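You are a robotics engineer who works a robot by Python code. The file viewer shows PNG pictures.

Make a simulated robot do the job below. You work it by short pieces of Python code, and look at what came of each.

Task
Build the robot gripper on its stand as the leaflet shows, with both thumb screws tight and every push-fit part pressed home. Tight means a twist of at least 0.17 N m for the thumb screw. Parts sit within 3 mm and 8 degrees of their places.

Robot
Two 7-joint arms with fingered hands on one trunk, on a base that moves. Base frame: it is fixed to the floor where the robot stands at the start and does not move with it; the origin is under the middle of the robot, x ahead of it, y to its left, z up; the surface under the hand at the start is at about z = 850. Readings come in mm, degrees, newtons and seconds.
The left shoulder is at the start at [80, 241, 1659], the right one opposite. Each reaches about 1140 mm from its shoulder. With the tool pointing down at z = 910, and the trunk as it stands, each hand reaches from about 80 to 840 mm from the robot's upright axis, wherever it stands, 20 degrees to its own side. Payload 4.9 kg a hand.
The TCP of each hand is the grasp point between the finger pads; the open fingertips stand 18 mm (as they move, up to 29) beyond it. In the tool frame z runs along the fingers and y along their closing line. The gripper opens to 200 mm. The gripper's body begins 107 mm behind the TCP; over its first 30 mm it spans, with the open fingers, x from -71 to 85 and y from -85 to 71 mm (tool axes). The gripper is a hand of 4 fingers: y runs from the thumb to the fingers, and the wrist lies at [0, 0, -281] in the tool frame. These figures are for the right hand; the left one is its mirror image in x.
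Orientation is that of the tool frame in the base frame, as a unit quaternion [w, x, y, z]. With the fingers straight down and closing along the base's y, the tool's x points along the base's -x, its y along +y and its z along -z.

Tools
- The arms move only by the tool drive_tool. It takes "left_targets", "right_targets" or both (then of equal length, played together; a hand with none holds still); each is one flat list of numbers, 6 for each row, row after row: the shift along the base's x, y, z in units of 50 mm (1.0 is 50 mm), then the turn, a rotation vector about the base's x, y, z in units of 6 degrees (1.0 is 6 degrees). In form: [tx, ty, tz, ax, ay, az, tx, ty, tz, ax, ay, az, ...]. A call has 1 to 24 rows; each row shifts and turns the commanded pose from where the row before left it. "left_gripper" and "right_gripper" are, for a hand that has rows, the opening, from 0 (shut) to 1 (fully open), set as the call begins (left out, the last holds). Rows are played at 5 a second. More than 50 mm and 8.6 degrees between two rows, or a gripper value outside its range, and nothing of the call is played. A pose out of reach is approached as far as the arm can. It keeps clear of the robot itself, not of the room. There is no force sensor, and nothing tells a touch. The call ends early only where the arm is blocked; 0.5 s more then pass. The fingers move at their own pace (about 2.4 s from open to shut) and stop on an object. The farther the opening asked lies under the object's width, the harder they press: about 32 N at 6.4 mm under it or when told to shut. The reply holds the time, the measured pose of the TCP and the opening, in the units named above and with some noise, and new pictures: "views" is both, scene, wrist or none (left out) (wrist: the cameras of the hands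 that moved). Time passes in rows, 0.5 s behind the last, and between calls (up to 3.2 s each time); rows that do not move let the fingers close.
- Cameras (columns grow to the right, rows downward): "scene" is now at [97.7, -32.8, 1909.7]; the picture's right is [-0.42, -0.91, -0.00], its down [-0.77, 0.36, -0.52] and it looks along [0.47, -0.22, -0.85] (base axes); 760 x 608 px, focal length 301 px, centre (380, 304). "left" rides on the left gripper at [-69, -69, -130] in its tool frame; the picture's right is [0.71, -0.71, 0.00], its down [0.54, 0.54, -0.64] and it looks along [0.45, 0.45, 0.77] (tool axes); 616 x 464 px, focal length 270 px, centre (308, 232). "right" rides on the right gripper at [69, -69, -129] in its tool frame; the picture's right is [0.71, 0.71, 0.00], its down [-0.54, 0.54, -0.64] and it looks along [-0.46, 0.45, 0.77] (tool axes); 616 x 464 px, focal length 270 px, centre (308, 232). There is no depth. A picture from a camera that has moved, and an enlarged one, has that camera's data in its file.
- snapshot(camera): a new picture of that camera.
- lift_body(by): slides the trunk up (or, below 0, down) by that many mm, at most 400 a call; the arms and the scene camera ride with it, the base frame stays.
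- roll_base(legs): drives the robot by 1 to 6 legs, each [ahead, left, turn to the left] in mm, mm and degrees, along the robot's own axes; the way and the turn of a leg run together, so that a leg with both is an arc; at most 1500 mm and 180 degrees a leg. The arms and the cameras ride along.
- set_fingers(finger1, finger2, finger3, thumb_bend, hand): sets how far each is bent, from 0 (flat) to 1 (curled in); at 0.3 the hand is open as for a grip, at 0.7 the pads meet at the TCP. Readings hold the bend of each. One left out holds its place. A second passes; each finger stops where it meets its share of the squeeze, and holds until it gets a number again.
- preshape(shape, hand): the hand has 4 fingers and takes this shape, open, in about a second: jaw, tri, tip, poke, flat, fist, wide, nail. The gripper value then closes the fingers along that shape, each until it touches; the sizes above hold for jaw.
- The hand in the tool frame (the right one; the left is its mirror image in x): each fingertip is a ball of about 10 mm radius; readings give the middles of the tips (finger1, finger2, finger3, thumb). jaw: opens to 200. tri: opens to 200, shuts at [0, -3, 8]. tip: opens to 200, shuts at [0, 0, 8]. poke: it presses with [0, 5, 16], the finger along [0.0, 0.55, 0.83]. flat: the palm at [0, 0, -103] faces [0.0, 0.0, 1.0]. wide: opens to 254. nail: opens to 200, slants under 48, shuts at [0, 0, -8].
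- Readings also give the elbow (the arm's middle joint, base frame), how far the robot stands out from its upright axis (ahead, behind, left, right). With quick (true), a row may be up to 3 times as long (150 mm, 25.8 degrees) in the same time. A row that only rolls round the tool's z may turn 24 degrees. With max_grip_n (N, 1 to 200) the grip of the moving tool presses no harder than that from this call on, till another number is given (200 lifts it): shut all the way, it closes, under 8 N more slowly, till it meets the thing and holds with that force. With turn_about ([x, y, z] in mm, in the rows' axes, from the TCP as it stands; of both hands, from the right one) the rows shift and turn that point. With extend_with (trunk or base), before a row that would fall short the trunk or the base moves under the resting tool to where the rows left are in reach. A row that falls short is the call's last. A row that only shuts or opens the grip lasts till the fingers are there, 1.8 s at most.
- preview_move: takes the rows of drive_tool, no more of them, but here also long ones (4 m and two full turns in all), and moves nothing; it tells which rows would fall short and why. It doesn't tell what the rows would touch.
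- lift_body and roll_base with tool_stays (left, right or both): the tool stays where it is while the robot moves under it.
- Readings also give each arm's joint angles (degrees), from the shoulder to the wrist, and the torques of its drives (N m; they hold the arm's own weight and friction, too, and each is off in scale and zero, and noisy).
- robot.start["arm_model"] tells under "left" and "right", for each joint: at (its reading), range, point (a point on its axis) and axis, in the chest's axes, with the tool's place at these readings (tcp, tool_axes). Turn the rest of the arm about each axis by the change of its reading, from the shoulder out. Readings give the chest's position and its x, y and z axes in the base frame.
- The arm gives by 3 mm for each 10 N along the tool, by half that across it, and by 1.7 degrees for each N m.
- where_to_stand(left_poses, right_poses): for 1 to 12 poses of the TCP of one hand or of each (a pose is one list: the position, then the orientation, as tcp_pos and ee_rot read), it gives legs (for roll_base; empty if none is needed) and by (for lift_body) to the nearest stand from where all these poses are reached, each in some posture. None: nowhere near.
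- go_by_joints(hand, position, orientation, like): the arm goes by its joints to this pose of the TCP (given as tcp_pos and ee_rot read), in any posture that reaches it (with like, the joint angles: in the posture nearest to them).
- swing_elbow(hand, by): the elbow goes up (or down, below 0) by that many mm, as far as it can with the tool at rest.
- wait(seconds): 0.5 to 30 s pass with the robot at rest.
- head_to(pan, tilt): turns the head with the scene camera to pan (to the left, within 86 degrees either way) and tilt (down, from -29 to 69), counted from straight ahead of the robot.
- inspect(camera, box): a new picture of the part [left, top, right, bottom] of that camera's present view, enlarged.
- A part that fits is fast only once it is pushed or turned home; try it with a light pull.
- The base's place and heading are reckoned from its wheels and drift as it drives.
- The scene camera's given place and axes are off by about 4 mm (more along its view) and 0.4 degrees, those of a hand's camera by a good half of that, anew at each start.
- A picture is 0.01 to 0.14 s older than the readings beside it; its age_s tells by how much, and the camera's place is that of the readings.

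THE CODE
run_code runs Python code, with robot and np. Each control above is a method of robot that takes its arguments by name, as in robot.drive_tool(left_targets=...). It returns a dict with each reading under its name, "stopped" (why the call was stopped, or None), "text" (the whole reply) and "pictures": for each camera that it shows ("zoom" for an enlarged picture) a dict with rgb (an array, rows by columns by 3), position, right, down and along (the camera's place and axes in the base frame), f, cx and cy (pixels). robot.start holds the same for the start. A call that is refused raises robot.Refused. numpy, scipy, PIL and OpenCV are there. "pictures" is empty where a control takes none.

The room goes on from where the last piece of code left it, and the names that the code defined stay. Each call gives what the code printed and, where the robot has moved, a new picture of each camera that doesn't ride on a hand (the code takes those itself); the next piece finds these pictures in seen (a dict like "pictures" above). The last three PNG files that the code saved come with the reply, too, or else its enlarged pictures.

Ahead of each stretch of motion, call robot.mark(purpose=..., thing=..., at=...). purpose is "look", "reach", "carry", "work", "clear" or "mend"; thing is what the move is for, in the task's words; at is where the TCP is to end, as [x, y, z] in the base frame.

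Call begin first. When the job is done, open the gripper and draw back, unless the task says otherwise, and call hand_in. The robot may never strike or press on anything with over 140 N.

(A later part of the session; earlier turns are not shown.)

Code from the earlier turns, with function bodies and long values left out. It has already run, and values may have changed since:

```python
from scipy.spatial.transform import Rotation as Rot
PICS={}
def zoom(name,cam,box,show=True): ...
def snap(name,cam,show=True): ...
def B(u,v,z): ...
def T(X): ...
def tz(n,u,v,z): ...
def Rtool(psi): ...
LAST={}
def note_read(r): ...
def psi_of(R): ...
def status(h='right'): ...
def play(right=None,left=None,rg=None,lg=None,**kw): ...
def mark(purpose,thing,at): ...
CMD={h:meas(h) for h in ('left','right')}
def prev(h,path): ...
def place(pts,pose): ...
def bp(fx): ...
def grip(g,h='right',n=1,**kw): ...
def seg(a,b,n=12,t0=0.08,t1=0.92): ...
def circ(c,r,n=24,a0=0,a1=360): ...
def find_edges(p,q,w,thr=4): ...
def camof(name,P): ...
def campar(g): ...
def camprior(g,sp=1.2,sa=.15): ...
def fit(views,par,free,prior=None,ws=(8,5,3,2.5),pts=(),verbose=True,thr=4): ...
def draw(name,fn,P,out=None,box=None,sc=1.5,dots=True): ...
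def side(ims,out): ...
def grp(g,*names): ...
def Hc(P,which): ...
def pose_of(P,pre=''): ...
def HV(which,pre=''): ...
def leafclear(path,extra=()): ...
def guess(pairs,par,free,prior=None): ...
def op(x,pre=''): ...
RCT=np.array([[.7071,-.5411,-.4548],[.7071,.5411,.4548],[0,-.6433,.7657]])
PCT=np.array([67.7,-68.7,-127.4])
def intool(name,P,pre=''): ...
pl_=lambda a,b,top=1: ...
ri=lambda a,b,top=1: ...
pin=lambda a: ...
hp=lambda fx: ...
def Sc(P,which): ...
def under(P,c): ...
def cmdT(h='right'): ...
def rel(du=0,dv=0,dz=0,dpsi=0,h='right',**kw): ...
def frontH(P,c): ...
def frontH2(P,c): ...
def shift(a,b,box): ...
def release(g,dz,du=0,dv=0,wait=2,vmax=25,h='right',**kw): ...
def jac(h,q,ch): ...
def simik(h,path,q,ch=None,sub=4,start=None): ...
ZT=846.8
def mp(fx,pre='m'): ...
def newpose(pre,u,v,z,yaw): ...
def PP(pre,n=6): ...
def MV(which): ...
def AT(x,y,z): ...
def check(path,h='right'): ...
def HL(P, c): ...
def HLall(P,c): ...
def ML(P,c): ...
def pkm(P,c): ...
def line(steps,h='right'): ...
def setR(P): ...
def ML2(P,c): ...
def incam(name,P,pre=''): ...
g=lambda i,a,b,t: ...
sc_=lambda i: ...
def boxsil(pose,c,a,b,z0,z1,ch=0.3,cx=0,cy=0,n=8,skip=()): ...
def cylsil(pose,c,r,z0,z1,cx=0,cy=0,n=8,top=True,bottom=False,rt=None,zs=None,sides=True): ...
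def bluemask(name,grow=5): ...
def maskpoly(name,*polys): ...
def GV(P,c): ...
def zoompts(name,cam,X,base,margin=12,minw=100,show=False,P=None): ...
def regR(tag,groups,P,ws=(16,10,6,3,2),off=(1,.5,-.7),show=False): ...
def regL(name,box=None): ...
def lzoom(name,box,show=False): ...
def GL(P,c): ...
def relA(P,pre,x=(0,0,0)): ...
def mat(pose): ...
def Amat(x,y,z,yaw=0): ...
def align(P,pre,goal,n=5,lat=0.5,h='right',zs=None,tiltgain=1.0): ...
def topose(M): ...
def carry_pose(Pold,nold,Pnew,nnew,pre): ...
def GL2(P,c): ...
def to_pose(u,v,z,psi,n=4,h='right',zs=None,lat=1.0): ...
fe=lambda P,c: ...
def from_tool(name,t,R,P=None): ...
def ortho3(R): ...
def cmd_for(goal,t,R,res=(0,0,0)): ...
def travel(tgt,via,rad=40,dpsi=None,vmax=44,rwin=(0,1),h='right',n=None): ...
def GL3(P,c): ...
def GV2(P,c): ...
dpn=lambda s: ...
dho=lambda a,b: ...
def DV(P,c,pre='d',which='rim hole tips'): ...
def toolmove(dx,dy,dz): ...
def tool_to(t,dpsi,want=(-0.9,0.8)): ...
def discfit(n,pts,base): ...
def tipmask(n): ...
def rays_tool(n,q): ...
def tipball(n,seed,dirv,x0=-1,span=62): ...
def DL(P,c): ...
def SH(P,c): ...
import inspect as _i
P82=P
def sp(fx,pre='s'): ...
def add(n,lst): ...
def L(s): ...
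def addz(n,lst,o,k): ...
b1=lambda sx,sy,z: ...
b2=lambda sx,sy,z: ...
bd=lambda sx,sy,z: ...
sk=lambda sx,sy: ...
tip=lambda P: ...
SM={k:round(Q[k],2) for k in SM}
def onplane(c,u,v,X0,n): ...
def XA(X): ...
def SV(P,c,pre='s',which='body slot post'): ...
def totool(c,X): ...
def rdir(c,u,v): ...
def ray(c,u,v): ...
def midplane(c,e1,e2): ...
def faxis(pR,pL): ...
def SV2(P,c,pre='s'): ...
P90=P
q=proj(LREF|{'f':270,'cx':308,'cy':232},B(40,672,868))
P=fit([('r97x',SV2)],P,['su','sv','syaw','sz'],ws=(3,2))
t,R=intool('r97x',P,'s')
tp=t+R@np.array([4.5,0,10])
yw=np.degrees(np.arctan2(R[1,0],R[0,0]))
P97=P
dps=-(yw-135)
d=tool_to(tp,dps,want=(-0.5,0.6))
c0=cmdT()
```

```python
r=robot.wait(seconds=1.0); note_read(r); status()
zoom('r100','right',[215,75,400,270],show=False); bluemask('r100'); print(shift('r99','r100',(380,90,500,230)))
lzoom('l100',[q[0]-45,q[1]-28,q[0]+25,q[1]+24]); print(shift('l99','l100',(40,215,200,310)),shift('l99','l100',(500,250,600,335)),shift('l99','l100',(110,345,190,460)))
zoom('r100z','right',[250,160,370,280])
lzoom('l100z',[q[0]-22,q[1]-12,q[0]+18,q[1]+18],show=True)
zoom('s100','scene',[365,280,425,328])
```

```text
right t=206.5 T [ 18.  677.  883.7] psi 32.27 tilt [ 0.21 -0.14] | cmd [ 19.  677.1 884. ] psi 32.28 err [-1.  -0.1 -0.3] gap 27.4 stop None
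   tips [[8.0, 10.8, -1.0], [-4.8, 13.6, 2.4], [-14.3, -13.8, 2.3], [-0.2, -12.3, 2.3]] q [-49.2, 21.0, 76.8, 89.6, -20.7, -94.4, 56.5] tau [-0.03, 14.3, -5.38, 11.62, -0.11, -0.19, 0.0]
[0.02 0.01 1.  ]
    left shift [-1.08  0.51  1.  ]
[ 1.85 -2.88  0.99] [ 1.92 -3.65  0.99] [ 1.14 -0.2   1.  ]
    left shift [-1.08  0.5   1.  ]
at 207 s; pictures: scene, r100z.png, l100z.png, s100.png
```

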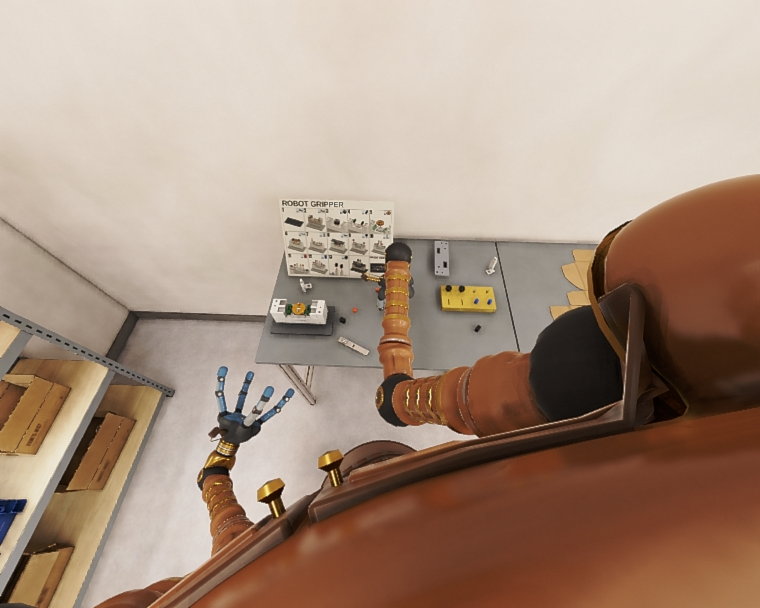

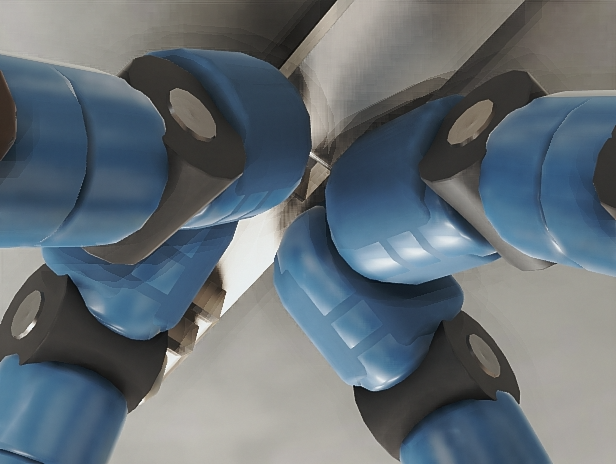

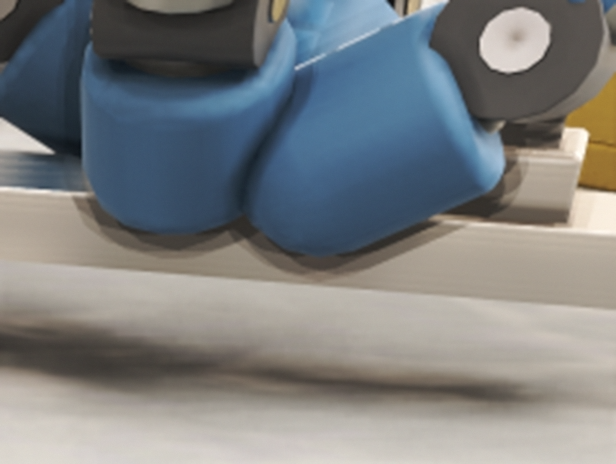

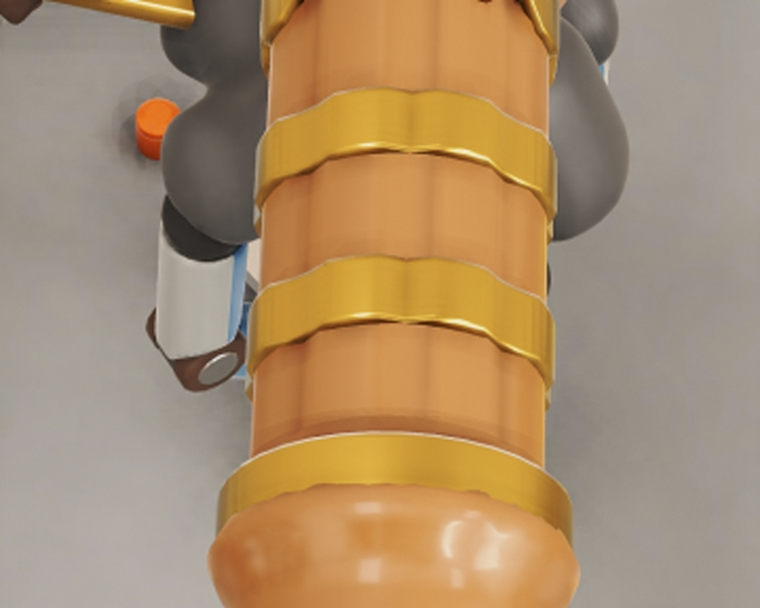

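```python
grp('G3','l100','l99')
P=dict(P97); P.update(campar('G3')); P.update(su=15,sv=679,syaw=-45,sz=858)
pairs=[]
add('r100',[((427,101),bd(-1,-1,1)),((491,158),bd(-1,1,1)),((428,90),bd(-1,-1,0))])
add('l99',[((55,245),bd(-1,-1,1)),((51,282),bd(-1,-1,0)),((72,225),bd(-1,1,1)),((591,284),bd(1,-1,1)),((584,326),bd(1,-1,0)),((598,259),bd(1,1,1)),((527,277),b1(1,-1,0))])
P=guess(pairs,P,PP('s')+['G3_x','G3_y','G3_z'],camprior('G3',1,.1))
def SL(P,c,pre='s'):
    ps=pose_of(P,pre); a,b,t=P['sa'],P['sb'],P['st']; o=np.array(c['position']); M=mat(ps); l=M[:3,:3].T@(o-M[:3,3]); sy=np.sign(l[1]); out=[]
    out.append(place(seg((-a,sy*b,.2),(a,sy*b,.2),20),ps)); out.append(place(seg((-a,-sy*b,t-.2),(a,-sy*b,t-.2),20),ps))
    for sx in(1,-1):
        vis=sx*l[0]>a; yy=-sy*b if vis else sy*b
        out.append(place(seg((sx*(a-.15),yy,1),(sx*(a-.15),yy,t-1),5),ps))
    return out
bluemask('l100')
def SVb(P,c): return SV(P,c,'s','body')
P=fit([('r100',SVb),('l100',SL)],P,PP('s')+['G3_x','G3_y','G3_z'],camprior('G3',1,.1),ws=(4,3,2))
side([draw('r100',SV2,P,sc=1),draw('l100',SL,P,sc=1)],'f100')
t,R=intool('r100',P,'s'); print(t.round(2),R.round(3)); P100=P
```

```text
guess {'su': 16.43, 'sv': 676.86, 'sz': 858.67, 'syaw': -50.49, 'srx': 8.06, 'sry': -0.86, 'G3_x': 2.12, 'G3_y': 1.3, 'G3_z': 0.0} rms 1.53
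su=16.28(0.35), sv=676.67(0.17), sz=858.91(0.81), syaw=-50.29(0.22), srx=6.56(0.42), sry=-0.77(0.10), G3_x=2.06(0.22), G3_y=1.75(0.66), G3_z=-0.40(0.78)
    ['r100 26/56 med 0.15', 'l100 36/50 med 0.22']
[-1.81 -0.65 26.22] [[-0.991  0.133 -0.008]
 [ 0.132  0.984 -0.114]
 [-0.007 -0.114 -0.993]]
at 207 s; pictures: f100.png
```

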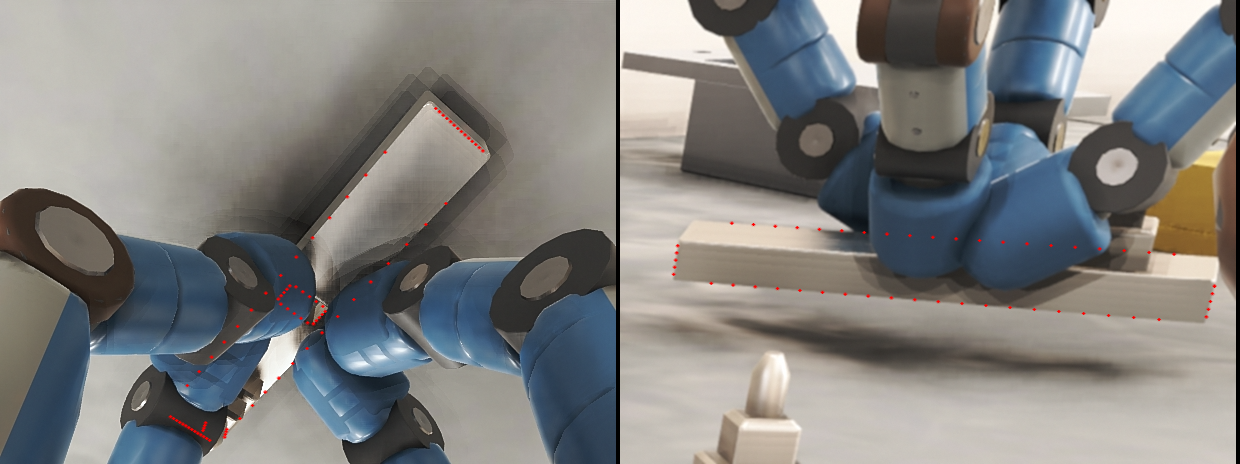

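```python
tS,RS=intool('r100',P100,'s')
goal=Amat(0,13.5,68.5+6,0)
tgt=cmd_for(goal,tS,RS); print(T(tgt[0]),psi_of(tgt[1]),T(tgt[1][:,2]))
e=T(tgt[0])
path=travel(tgt,[(-50,670,905),(-140,650,e[2]+8),(e[0]+25,e[1],e[2]+8)],rad=35,vmax=30,rwin=(0.05,0.7)); check(path)
print([T(p).round(0).tolist()+[round(psi_of(R))] for p,R in path])
```

```text
[-318.41802075  642.9830455   979.3597501 ] 81.96470491245843 [-0.00763758 -0.11408046 -0.99344216]
rows 16 q end [-45.  42.  52.  65. -29. -99.  34.] min margin [ 57.  82.  70.  56. 135.   8. 116.] max step 4.4 leaf 32.5
[[12.0, 676.0, 886.0, 32], [-1.0, 675.0, 890.0, 36], [-22.0, 673.0, 896.0, 41], [-46.0, 670.0, 908.0, 46], [-70.0, 665.0, 924.0, 52], [-91.0, 661.0, 943.0, 57], [-112.0, 656.0, 962.0, 63], [-136.0, 652.0, 977.0, 68], [-163.0, 649.0, 985.0, 73], [-192.0, 648.0, 987.0, 79], [-220.0, 646.0, 987.0, 82], [-249.0, 645.0, 987.0, 82], [-277.0, 644.0, 987.0, 82], [-298.0, 643.0, 984.0, 82], [-312.0, 643.0, 981.0, 82], [-318.0, 643.0, 979.0, 82]]
at 207 s; pictures: none, as the robot has not moved
```

```python
r=play(right=path); status()
snap('r101','right'); zoom('r101s','right',[215,75,400,270],show=False); bluemask('r101s'); print(shift('r100','r101s',(395,130,470,200)))
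lzoom('l101',[225,100,385,190],show=True); bluemask('l101')
```

```text
right t=210.7 T [-318.6  641.7  979.1] psi 81.69 tilt [-0.48 -6.55] | cmd [-318.4  643.   979.4] psi 81.96 err [-0.2 -1.3 -0.3] gap 27.2 stop None
   tips [[8.0, 10.8, -1.0], [-4.8, 13.6, 2.4], [-14.3, -13.8, 2.3], [-0.2, -12.3, 2.3]] q [-45.2, 41.4, 52.2, 65.8, -28.1, -99.0, 34.6] tau [-0.46, 29.77, -6.93, 10.49, 0.11, -0.47, -0.06]
[-15.37  20.89   0.79]
    left shift [ 1.26 -0.59  1.  ]
at 211 s; pictures: scene, r101.png, l101.png
```

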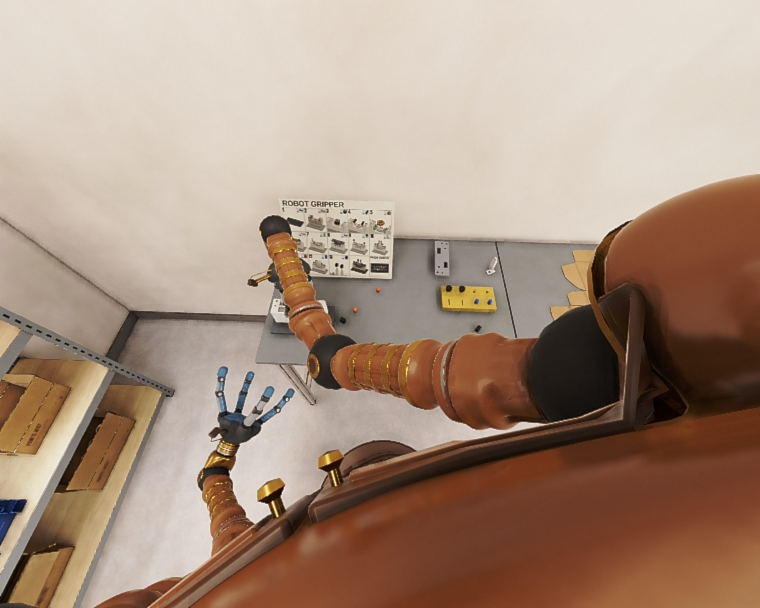

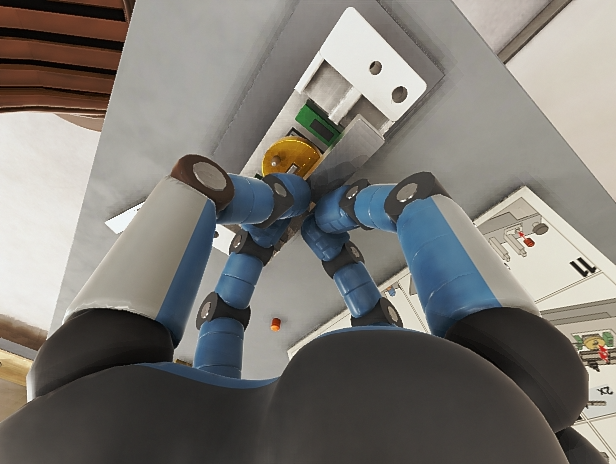

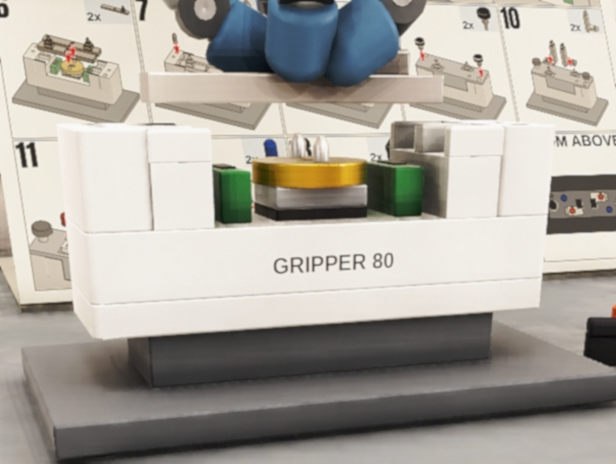

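```python
P=dict(P82); P.update(SM); P.update(du=-316.8,dv=625.9,dz=926.4,dyaw=-0.6,drx=0.,dry=0.)
def discrim(P,c): return [place(circ((0,0,P['dt']-.3),P['dr']-.2,20,170,340),pose_of(P,'d'))]
def towerL(P,c): return [place(seg((-90,-24,68.3),(-90,24,68.3),10),pose_of(P)),place(seg((-86,28,68.3),(-69,28,68.3),5),pose_of(P))]
P=regR('r102',['smm bgm',towerL,discrim],P,show=True)
zoom('r102s','right',[295,95,405,200],show=False); grp('R','r102s'); bluemask('r102s')
P.update(zip(PP('s'),from_tool('r102s',tS,RS,P))); print('pred',relA(P,'s'),[round(P[k],2) for k in PP('s')[3:]])
lzoom('l102a',[252,106,302,144]); lzoom('l102b',[302,106,352,144]); bluemask('l102a'); bluemask('l102b')
side([draw('r102s',SVb,P,sc=.66),draw('l102a',SL,P,sc=.66),draw('l102b',SL,P,sc=.66)],'f102'); P102=P
side([PICS['r102s']['rgb'],PICS['l102a']['rgb']],'f102b')
```

```text
R_x=1.13(0.32), R_y=-3.55(0.32), R_z=-2.05(0.20), R_a=0.03(0.11), R_b=0.02(0.11), R_c=-0.15(0.04)
    ['r102_0 40/40 med 0.25', 'r102_1 15/15 med 0.34', 'r102_2 18/20 med 0.63']
    cam corr T [ 2.65  2.62 -2.05]
pred [ 0.45 15.17 73.95] [-0.89, -0.01, 0.14]
    left shift [ 1.25 -0.62  1.  ]
    left shift [ 1.26 -0.59  1.  ]
at 211 s; pictures: reg.png, f102.png, f102b.png
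```

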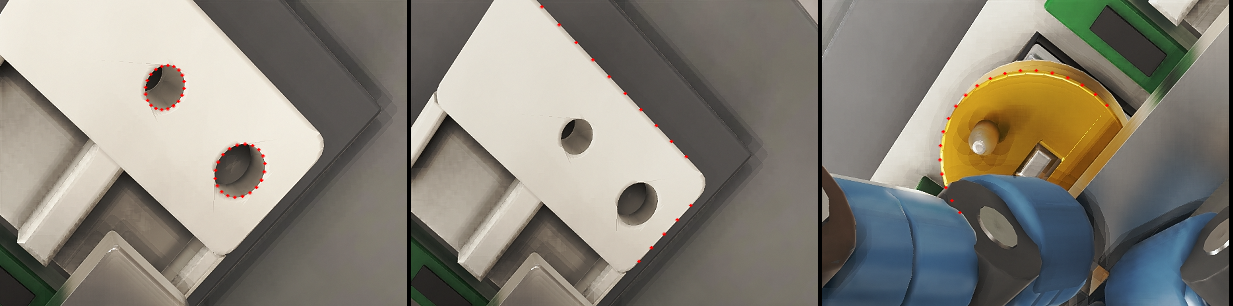

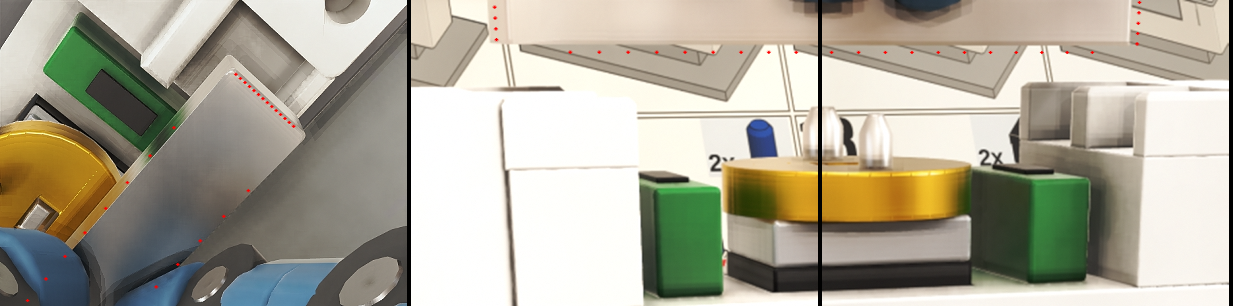

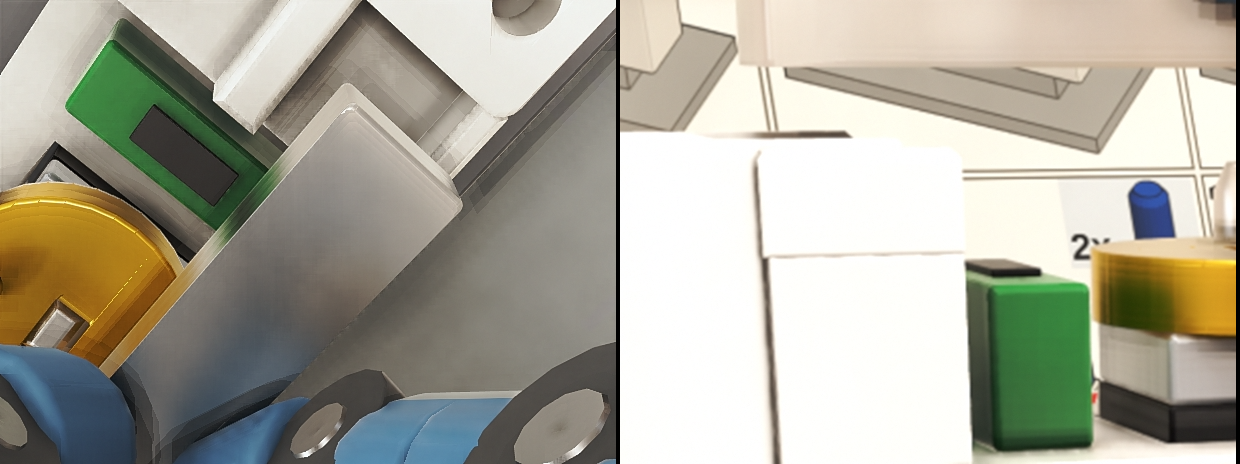

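```python
def SR(P,c,pre='s'):
    ps=pose_of(P,pre); a,b,t=P['sa'],P['sb'],P['st']; o=np.array(c['position']); M=mat(ps); l=M[:3,:3].T@(o-M[:3,3]); sy=np.sign(l[1]); sx=np.sign(l[0]); out=[]
    out.append(place(seg((-a,sy*b,.15),(a,sy*b,.15),40,.02,.98),ps)); out.append(place(seg((-a,-sy*b,t-.15),(a,-sy*b,t-.15),40,.02,.98),ps))
    out.append(place(seg((sx*a,-b,.2),(sx*a,b,.2),8,.15,.85),ps))
    out.append(place(seg((-a,sy*b,t-.2),(a,sy*b,t-.2),30,.02,.98),ps))
    return out
P=dict(P102); P['su']-=1.2; P['sz']+=1.3
pr={'srx':(P['srx'],1.0),'syaw':(P['syaw'],1.0)}
P=fit([('r102s',SR),('l102a',SL),('l102b',SL)],P,PP('s'),pr,ws=(6,4,3,2))
print(relA(P,'s'),relA(P,'s',(-58,0,0)),relA(P,'s',(58,0,0)))
side([draw('r102s',SR,P,sc=1),draw('l102b',SL,P,sc=1)],'f102'); P103=P
t,R=intool('r102s',P,'s'); print(t.round(2),R.round(3))
```

```text
su=-317.22(0.04), sv=640.61(0.07), sz=953.96(0.07), syaw=-1.53(0.10), srx=-0.43(0.35), sry=0.17(0.06)
    ['r102s 44/118 med 0.18', 'l102a 8/50 med 0.32', 'l102b 10/50 med 0.28']
[-0.31 15.01 75.06] [-58.3   16.19  75.23] [57.68 13.82 74.89]
[-1.06 -1.08 25.18] [[-0.992  0.122 -0.008]
 [ 0.122  0.987 -0.107]
 [-0.005 -0.107 -0.994]]
at 211 s; pictures: f102.png
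```

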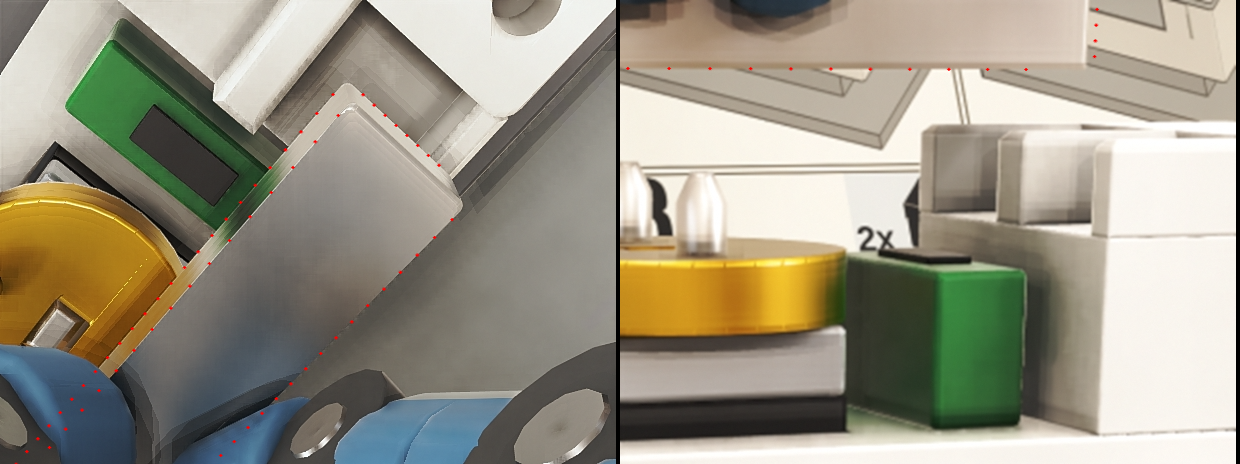

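```python
for k in('sa','sb','sp','ka','kb'): SM[k]=round(SM[k]*57.5/58.07,2)
P=dict(P103); P.update(SM)
P=fit([('r102s',SR),('l102a',SL),('l102b',SL)],P,PP('s'),pr,ws=(4,3,2)); print(relA(P,'s'),relA(P,'s',(-58,0,0)),relA(P,'s',(58,0,0)))
P['syaw']=0.7*P['syaw']+0.3*-0.89; P103=P
path=align(P,'s',Amat(0,13.5,70,0),n=4,lat=0.7)
r=play(right=path); status()
def slook(tag,P,nold,show=True,groups=None,boxr=[295,95,405,200]):
    Pn=regR('r%s'%tag,groups or ['smm bgm',towerL,discrim],P,off=(2,2,-1.5))
    zoom('r%ss'%tag,'right',boxr,show=False); grp('R','r%ss'%tag); bluemask('r%ss'%tag)
    return Pn
tS,RS=intool('r102s',P103,'s')
P=slook('104',P103,'r102s'); P.update(zip(PP('s'),from_tool('r104s',tS,RS,P))); print('pred',relA(P,'s'),relA(P,'s',(-58,0,0)),relA(P,'s',(58,0,0)))
lzoom('l104a',[252,106,302,144]); lzoom('l104b',[302,106,352,144]); bluemask('l104a'); bluemask('l104b')
side([draw('r104s',SR,P,sc=1),draw('l104b',SL,P,sc=1)],'f104'); P104=P
```

```text
su=-317.80(0.04), sv=640.52(0.06), sz=953.96(0.06), syaw=-1.59(0.09), srx=-0.57(0.32), sry=0.20(0.05)
    ['r102s 46/118 med 0.24', 'l102a 8/50 med 0.11', 'l102b 14/50 med 0.26']
[-0.9  14.92 75.06] [-58.88  16.16  75.26] [57.09 13.68 74.86]
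align d [ 0.89 -1.42 -5.06] rot [ 0.56 -0.21  1.02]
right t=211.8 T [-316.3  641.2  975.4] psi 82.62 tilt [-0.41 -6.15] | cmd [-317.7  641.3  974.3] psi 82.97 err [ 1.4 -0.1  1.1] gap 27.2 stop None
   tips [[8.0, 10.8, -1.0], [-4.8, 13.6, 2.4], [-14.3, -13.8, 2.3], [-0.2, -12.3, 2.3]] q [-45.4, 40.8, 51.9, 65.8, -27.9, -98.4, 34.0] tau [0.01, 29.64, -6.99, 10.33, 0.12, -0.46, -0.06]
R_x=0.58(0.32), R_y=-2.37(0.32), R_z=-0.65(0.19), R_a=0.02(0.11), R_b=0.03(0.11), R_c=-0.16(0.05)
    ['r104_0 40/40 med 0.35', 'r104_1 15/15 med 0.37', 'r104_2 17/20 med 0.53']
    cam corr T [ 1.85  1.59 -0.65]
pred [ 0.37 13.85 70.21] [-57.63  13.83  70.28] [58.37 13.88 70.15]
    left shift [ 0.79 -0.45  1.  ]
    left shift [ 0.79 -0.45  1.  ]
at 212 s; pictures: scene, f104.png
```

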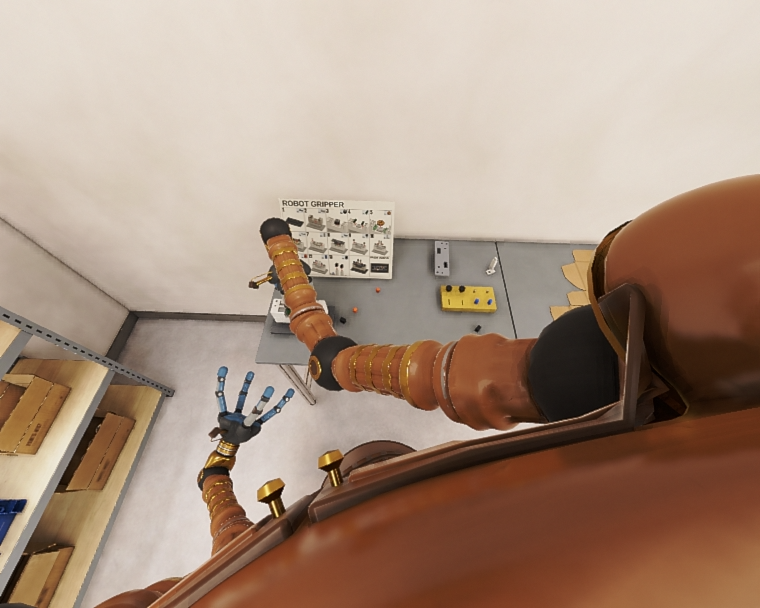

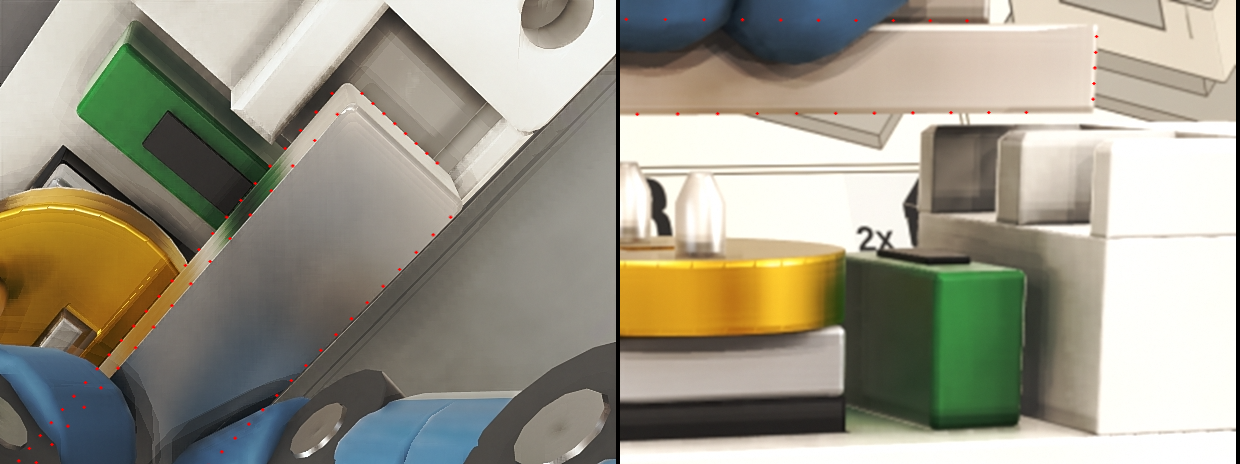

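```python
r=play(right=line([(-0.2,-0.35,-1.5),(0,0,-2),(0,0,-2.5),(0,0,-2.5),(0,0,-2),(0,0,-1.8)])); status()
P=slook('105',P104,''); P.update(zip(PP('s'),from_tool('r105s',tS,RS,P))); print('pred',relA(P,'s'),relA(P,'s',(-58,0,0)),relA(P,'s',(58,0,0)))
lzoom('l105',[245,100,360,160],show=True)
side([draw('r105s',SR,P,sc=1)],'f105'); P105=P
```

```text
right t=213.3 T [-317.5  639.4  961.9] psi 82.62 tilt [-0.41 -6.15] | cmd [-317.9  640.9  962. ] psi 82.97 err [ 0.4 -1.6 -0.1] gap 27.2 stop None
   tips [[8.0, 10.8, -1.0], [-4.8, 13.6, 2.4], [-14.3, -13.8, 2.3], [-0.2, -12.3, 2.3]] q [-45.0, 40.5, 51.9, 64.4, -27.6, -97.0, 34.4] tau [-0.24, 29.53, -6.65, 10.7, 0.11, -0.37, -0.07]
R_x=-0.53(0.29), R_y=-2.56(0.29), R_z=-1.72(0.18), R_a=-0.02(0.11), R_b=0.08(0.10), R_c=-0.09(0.04)
    ['r105_0 40/40 med 0.38', 'r105_1 15/15 med 0.49', 'r105_2 16/20 med 0.33']
    cam corr T [ 2.52  0.69 -1.72]
pred [ 0.13 13.   58.15] [-57.87  13.    58.25] [58.13 13.01 58.06]
    left shift [ 0.93 -0.4   1.  ]
at 213 s; pictures: scene, l105.png, f105.png
```

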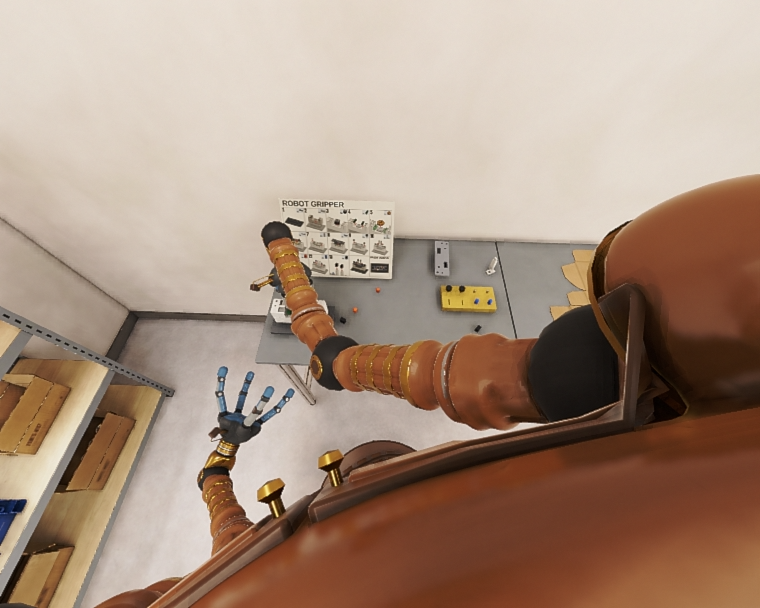

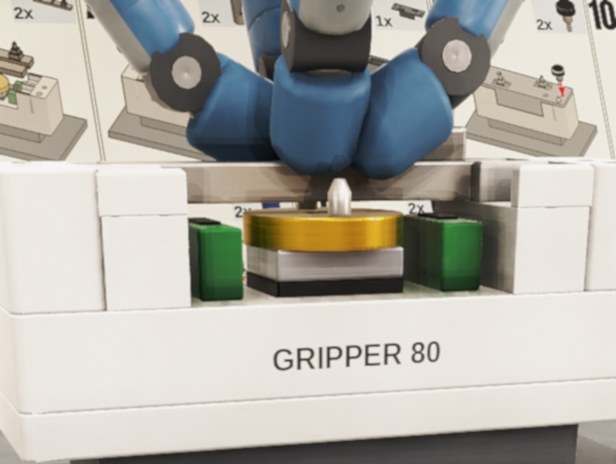

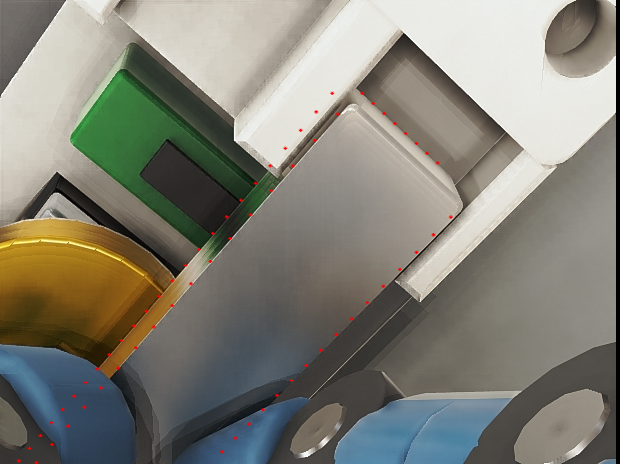

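```python
c0=cmdT()
mark('clear','slider',(c0[0],c0[1],1005))
path=line([(0,0,0.8,-7.6),(0,0,0.8,-7.6),(0,0,0.8,-7.6),(0,0,0.5,-7.6),(0,0,0,-7.6),(0,0,0,0)]); check(path)
r=play(right=path,rg=0.26); status()
lzoom('l106',[245,100,360,160],show=True); zoom('r106','right',[200,40,420,270])
```

```text
rows 6 q end [-50.  42.  61.  69. -30. -95.  67.] min margin [ 57.  82.  86.  63. 134.  18. 105.] max step 6.7 leaf 120.5
right t=214.8 T [-318.   640.7  964.5] psi 44.69 tilt [-3.54 -4.68] | cmd [-317.9  640.9  964.9] psi 44.97 err [-0.1 -0.3 -0.4] gap 53.0 stop None
   tips [[36.0, 0.4, 7.7], [-0.3, 36.1, 7.6], [-36.1, -0.2, 7.9], [0.6, -35.9, 7.9]] q [-50.0, 42.2, 61.9, 68.5, -31.1, -94.3, 67.4] tau [0.51, 28.2, -8.2, 8.96, -0.01, -0.2, -0.08]
    left shift [-1.77  0.48  0.99]
at 215 s; pictures: scene, l106.png, r106.png
```

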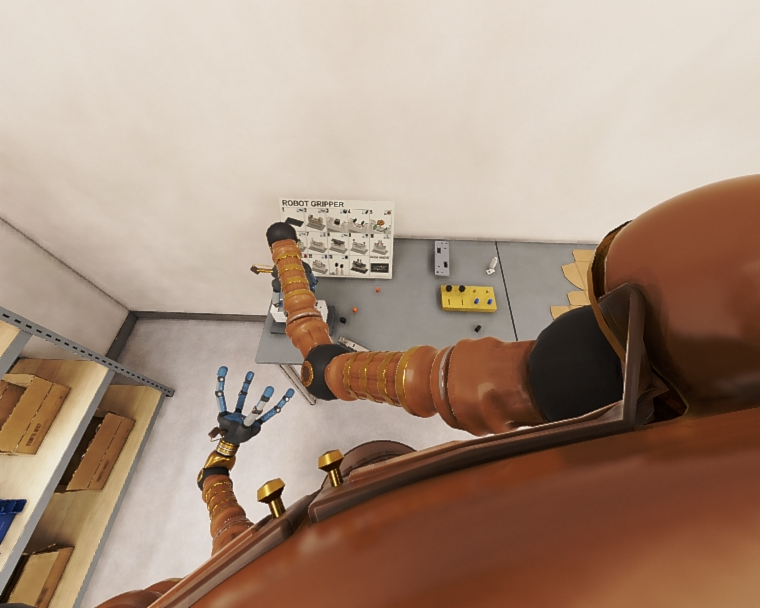

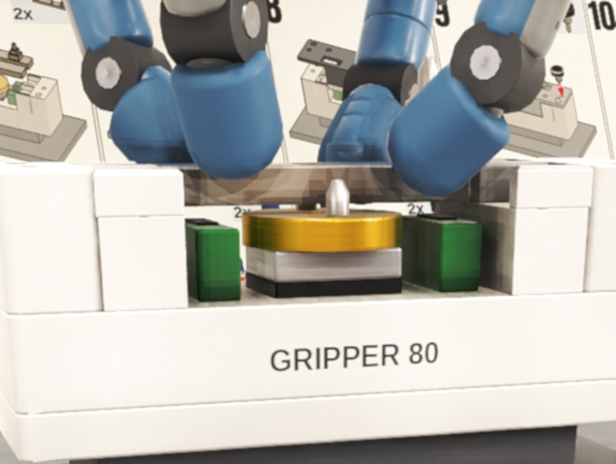

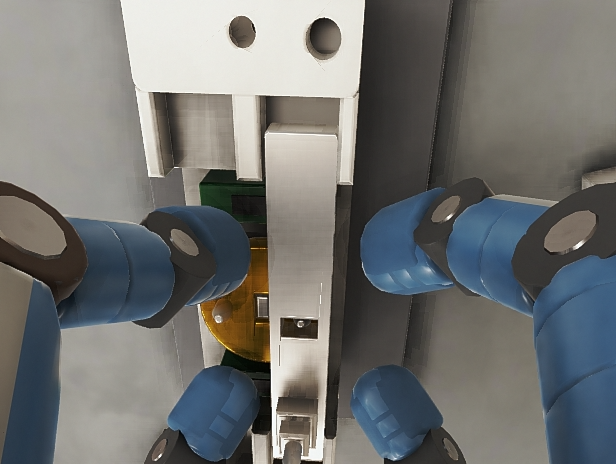

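```python
c0=cmdT()
r=play(right=rel(0,0,40,go=False,vmax=20)); status()
mark('reach','slider',(-128.6,523.4,868.3))
r=robot.preshape(shape='tip',hand='right'); note_read(r)
def Rtilt(psi,about_y=0,about_x=0): return Rtool(psi)@Rot.from_rotvec(np.radians([about_x,about_y,0])).as_matrix()
Rg=Rtilt(68.6,about_y=2.3); print('spare +x tip',T(Rg@np.array([146,0,-12])),T(Rg@np.array([-146,0,-12])))
tgt=(B(-128.6,523.4,914),Rg)
path=travel(tgt,[(-250,580,1005),(-140,525,985)],rad=35,vmax=34,rwin=(0,0.7)); check(path)
for p,R in path: print(T(p).round(0),round(psi_of(R)),'f1',T(p+R@np.array([148,0,-7])).round(0))
```

```text
right t=215.7 T [-318.   639.9 1005.5] psi 44.81 tilt [-3.69 -4.65] | cmd [-317.9  640.9 1004.9] psi 44.97 err [-0.1 -1.1  0.6] gap 53.0 stop None
   tips [[36.0, 0.4, 7.7], [-0.3, 36.1, 7.6], [-36.1, -0.2, 7.9], [0.6, -35.9, 7.9]] q [-51.1, 43.0, 60.9, 73.4, -31.6, -99.1, 66.5] tau [0.32, 28.29, -8.72, 9.14, 0.01, -0.2, 0.02]
spare +x tip [-135.37626064   53.05337641   17.84957445] [136.27301917 -53.40481223   6.13109103]
rows 11 q end [ -89.   -3.   72.  104.    4. -101.   66.] min margin [ 18.  63.  73.  39. 133.   4. 106.] max step 7.0 leaf 151.0
[-311.  635. 1005.] 47 f1 [-419.  736. 1011.]
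[-295.  621. 1005.] 50 f1 [-409.  716. 1012.]
[-273.  601. 1005.] 54 f1 [-392.  688. 1013.]
[-248.  582. 1003.] 57 f1 [-372.  662. 1012.]
[-221.  566. 1000.] 61 f1 [-350.  639. 1009.]
[-194.  552.  995.] 64 f1 [-327.  617. 1005.]
[-167.  538.  990.] 68 f1 [-303.  595. 1001.]
[-144.  528.  971.] 69 f1 [-282.  582.  984.]
[-134.  524.  944.] 69 f1 [-271.  578.  957.]
[-130.  524.  923.] 69 f1 [-268.  577.  936.]
[-129.  523.  914.] 69 f1 [-266.  577.  927.]
at 217 s; pictures: scene
```

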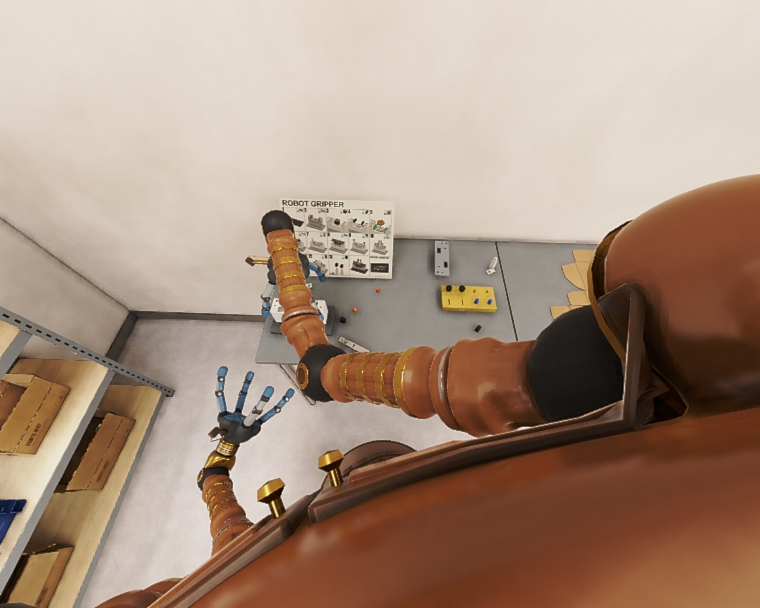

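```python
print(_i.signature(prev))
path=travel(tgt,[(-250,580,1003),(-150,528,975)],rad=35,vmax=34,rwin=(0,0.7)); check(path)
for p,R in path: print(T(p).round(0),round(psi_of(R)),'f1',T(p+R@np.array([148,0,-7])).round(0))
print(simik('right',path,LAST['right_joint angles']).round(0))
print(simik('right',path+to_pose(-128.6,523.4,868,68.6,n=3)[-1:],LAST['right_joint angles']).round(0)[-1])
prev(right=path)
```

```text
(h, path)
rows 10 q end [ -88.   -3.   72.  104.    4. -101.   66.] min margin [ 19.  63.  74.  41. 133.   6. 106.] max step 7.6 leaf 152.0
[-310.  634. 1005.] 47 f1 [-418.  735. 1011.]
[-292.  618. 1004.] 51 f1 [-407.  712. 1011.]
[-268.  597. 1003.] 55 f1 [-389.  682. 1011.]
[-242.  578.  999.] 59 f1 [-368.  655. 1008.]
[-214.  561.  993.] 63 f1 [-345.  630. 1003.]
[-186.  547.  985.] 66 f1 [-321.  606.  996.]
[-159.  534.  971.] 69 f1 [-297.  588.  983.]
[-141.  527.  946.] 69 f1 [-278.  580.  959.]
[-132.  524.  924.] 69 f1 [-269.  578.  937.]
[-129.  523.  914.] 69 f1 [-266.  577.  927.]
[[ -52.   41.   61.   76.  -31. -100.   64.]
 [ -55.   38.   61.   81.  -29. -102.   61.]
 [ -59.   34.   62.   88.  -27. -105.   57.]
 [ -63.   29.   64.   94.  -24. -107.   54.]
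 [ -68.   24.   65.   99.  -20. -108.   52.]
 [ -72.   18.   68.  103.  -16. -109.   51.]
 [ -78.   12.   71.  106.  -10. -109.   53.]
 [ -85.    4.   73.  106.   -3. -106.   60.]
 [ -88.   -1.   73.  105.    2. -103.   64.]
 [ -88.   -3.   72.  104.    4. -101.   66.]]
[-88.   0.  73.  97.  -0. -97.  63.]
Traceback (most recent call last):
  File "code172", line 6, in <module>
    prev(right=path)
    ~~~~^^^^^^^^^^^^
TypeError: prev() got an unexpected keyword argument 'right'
at 217 s; pictures: none, as the robot has not moved
```

```python
print(prev('right',path))
```

```text
every row is in reach
at 217 s; pictures: scene
```

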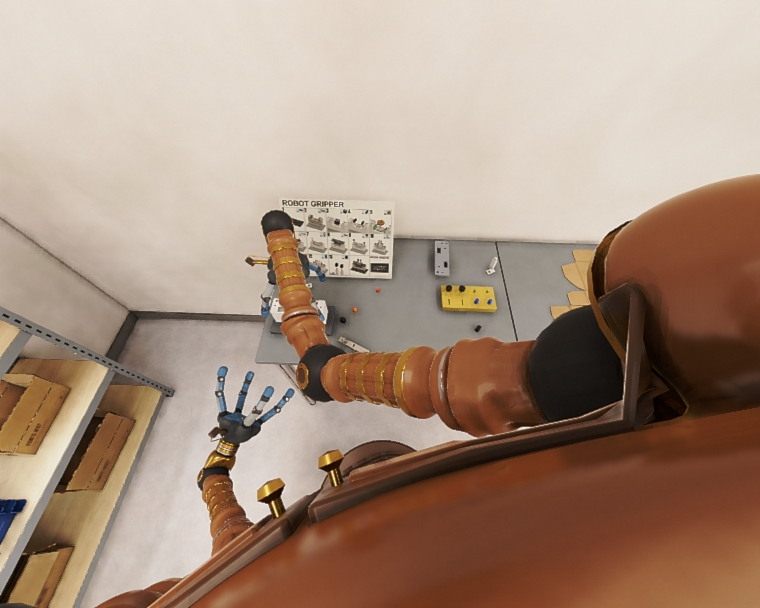

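```python
r=play(right=path+[path[-1]],rg=0.18); status()
snap('r107','right'); zoom('r107x','right',[225,75,420,260]); bluemask('r107x')
```

```text
right t=220.2 T [-128.4  522.5  916. ] psi 68.33 tilt [-2.23  0.79] | cmd [-128.6  523.4  914. ] psi 68.60 err [ 0.2 -0.9  2. ] gap 34.9 stop None
   tips [[145.7, -0.4, -11.9], [-0.4, 24.5, 6.9], [-143.2, -0.4, -9.8], [-0.3, -25.7, 7.1]] q [-88.1, -2.7, 71.6, 104.3, 3.6, -101.2, 66.0] tau [0.05, 2.46, 1.66, 11.81, 0.0, -0.08, -0.03]
at 220 s; pictures: scene, r107.png, r107x.png
```

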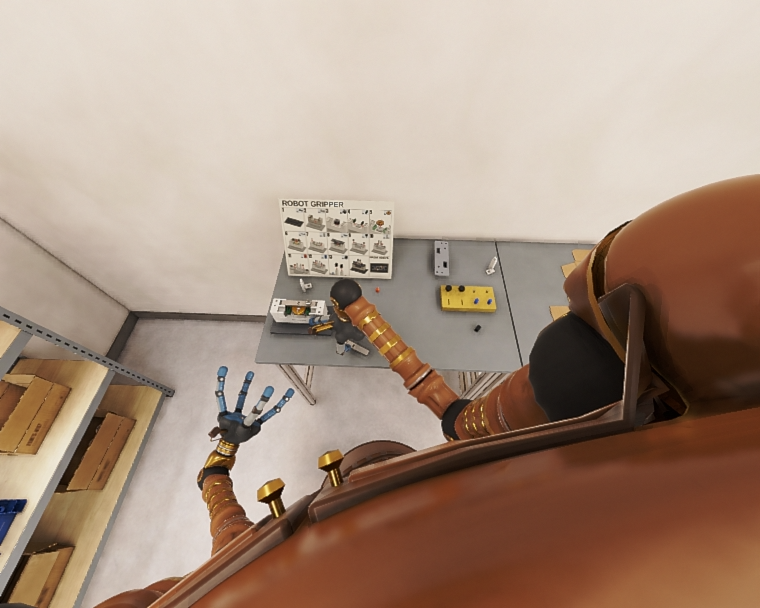

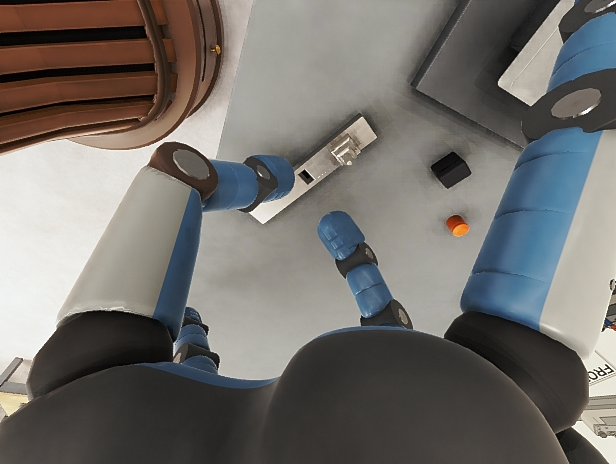

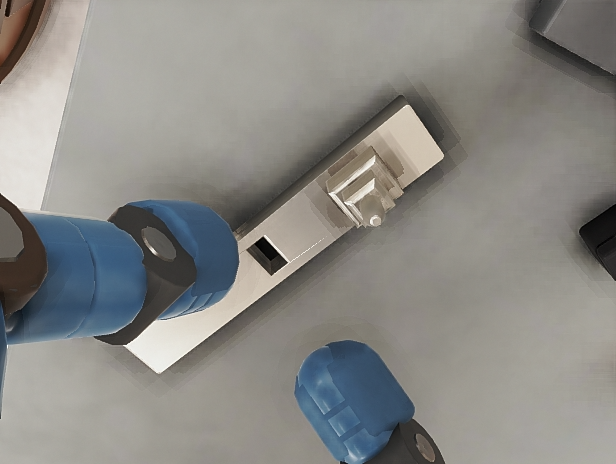

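```python
P=dict(SM); P.update(newpose('s',-124.6,521.4,ZT,153.6))
P=guess([('r107x',375,220,sp(tip)),('r107x',409,103,sp(bd(1,1,1))),('r107x',445,155,sp(bd(1,-1,1))),('r107x',159,375,sp(bd(-1,-1,1))),('r107x',265,235,sp(sk(1,1))),('r107x',289,262,sp(sk(1,-1))),('r107x',272,277,sp(sk(-1,-1)))],P,['su','sv','syaw','sz'])
P=fit([('r107x',SV2)],P,['su','sv','syaw','sz'],ws=(3,2)); draw('r107x',SV2,P,out='f107',sc=1.5)
t,R=intool('r107x',P,'s'); tp=t+R@np.array([4.5,0,10]); yw=np.degrees(np.arctan2(R[1,0],R[0,0])); print(t.round(2),tp.round(2),yw); P107=P
zoom('r107p','right',[420,140,490,250])
print('plate corner',tz('r107',415,89,ZT+12),tz('r107',520,148,ZT+12))
```

```text
guess {'su': -126.81, 'sv': 524.67, 'syaw': 153.8, 'sz': 846.22} rms 0.85
su=-126.75(0.09), sv=524.51(0.08), syaw=153.72(0.17), sz=846.42(0.21)
    ['r107x 76/84 med 0.24']
[-5.23  1.97 68.79] [-0.34  2.34 58.98] 4.655818660640441
plate corner [-209.7  563.2  858.8] [-208.2  657.8  858.8]
at 220 s; pictures: f107.png, r107p.png
```

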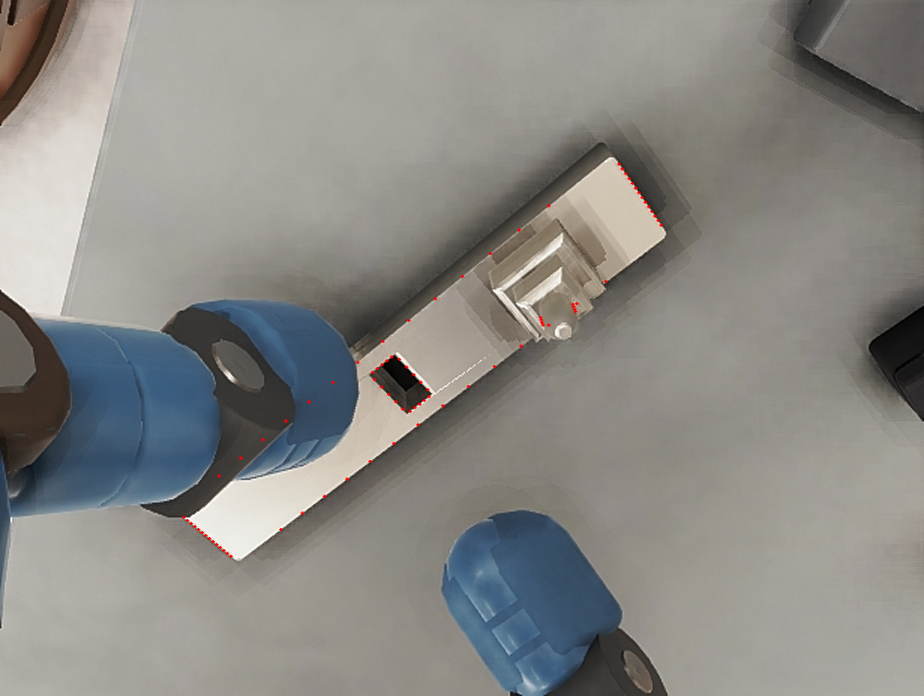

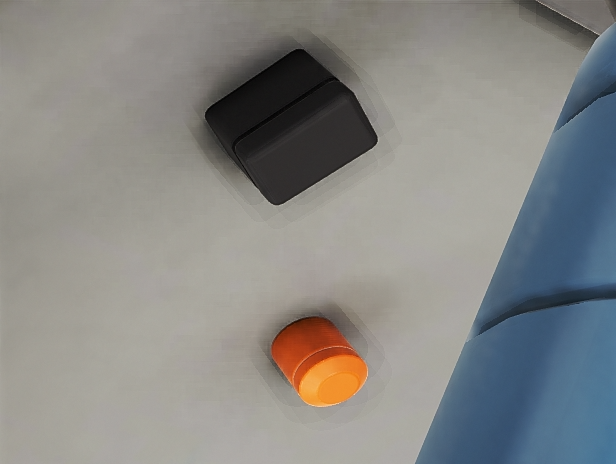

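```python
def toolframe(c):
    Rc=np.stack([c['right'],c['down'],c['along']],1); Rt=Rc@RCT.T; return np.array(c['position'])-Rt@PCT,Rt
def grasp_cmd(name,P,X,Rnew,want=(-0.45,0.6,15)):
    """commanded TCP (table frame) that puts the world point X (as this picture sees it) at `want` in the tool"""
    O,Rt=toolframe(camof(name,P)); p0,R0=CMD['right']; Rn=Rnew@R0.T@Rt
    return T(p0+(X-Rn@np.array(want))-O)
Rg=Rtilt(69.6,about_y=2.3)
g=grasp_cmd('r107x',P107,place((4.5,0,10),pose_of(P107,'s')),Rg); print(g)
path=travel((B(g[0],g[1],867.3),Rg),[(g[0],g[1],895)],rad=10,vmax=12); print(len(path))
r=play(right=path); status()
r=grip(0,n=3,max_grip_n=200); status()
r=robot.set_fingers(finger1=0,finger3=0,hand='right'); note_read(r); status()
zoom('r108','right',[235,90,440,290]); bluemask('r108')
```

```text
[-129.69016564  525.71185549  870.12786339]
5
right t=221.5 T [-129.6  524.   868.1] psi 69.46 tilt [-2.06  0.61] | cmd [-129.7  525.7  867.3] psi 69.60 err [ 0.1 -1.7  0.8] gap 36.8 stop None
   tips [[146.4, -0.1, -13.6], [0.2, 27.7, 8.4], [-146.3, 0.2, -12.0], [0.2, -27.3, 8.2]] q [-86.9, -2.2, 70.7, 97.8, 3.2, -95.0, 64.2] tau [0.56, 2.36, 1.78, 9.98, -0.35, 0.16, -0.01]
right t=222.6 T [-130.5  524.6  870.4] psi 69.20 tilt [-2.06  0.62] | cmd [-129.7  525.7  867.3] psi 69.60 err [-0.8 -1.1  3.1] gap 12.8 stop None
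   tips [[146.4, -0.1, -13.6], [0.3, 18.5, 9.5], [-146.3, 0.2, -12.0], [-0.2, -17.1, 9.3]] q [-86.8, -2.2, 70.8, 97.9, 3.1, -95.1, 64.1] tau [-0.39, 2.11, 1.01, 8.65, -0.05, -0.23, 0.03]
right t=223.6 T [-129.9  526.1  868.7] psi 69.20 tilt [-2.06  0.62] | cmd [-129.7  525.7  867.3] psi 69.60 err [-0.2  0.4  1.4] gap 126.2 stop None
   tips [[138.8, -0.7, -10.3], [-0.8, 16.2, 7.4], [-139.8, -0.3, -10.0], [0.1, -16.2, 6.8]] q [-86.9, -2.3, 70.7, 97.7, 3.2, -94.9, 64.2] tau [0.05, 2.38, 1.39, 11.16, -0.08, -0.24, -0.03]
at 224 s; pictures: scene, r108.png
```

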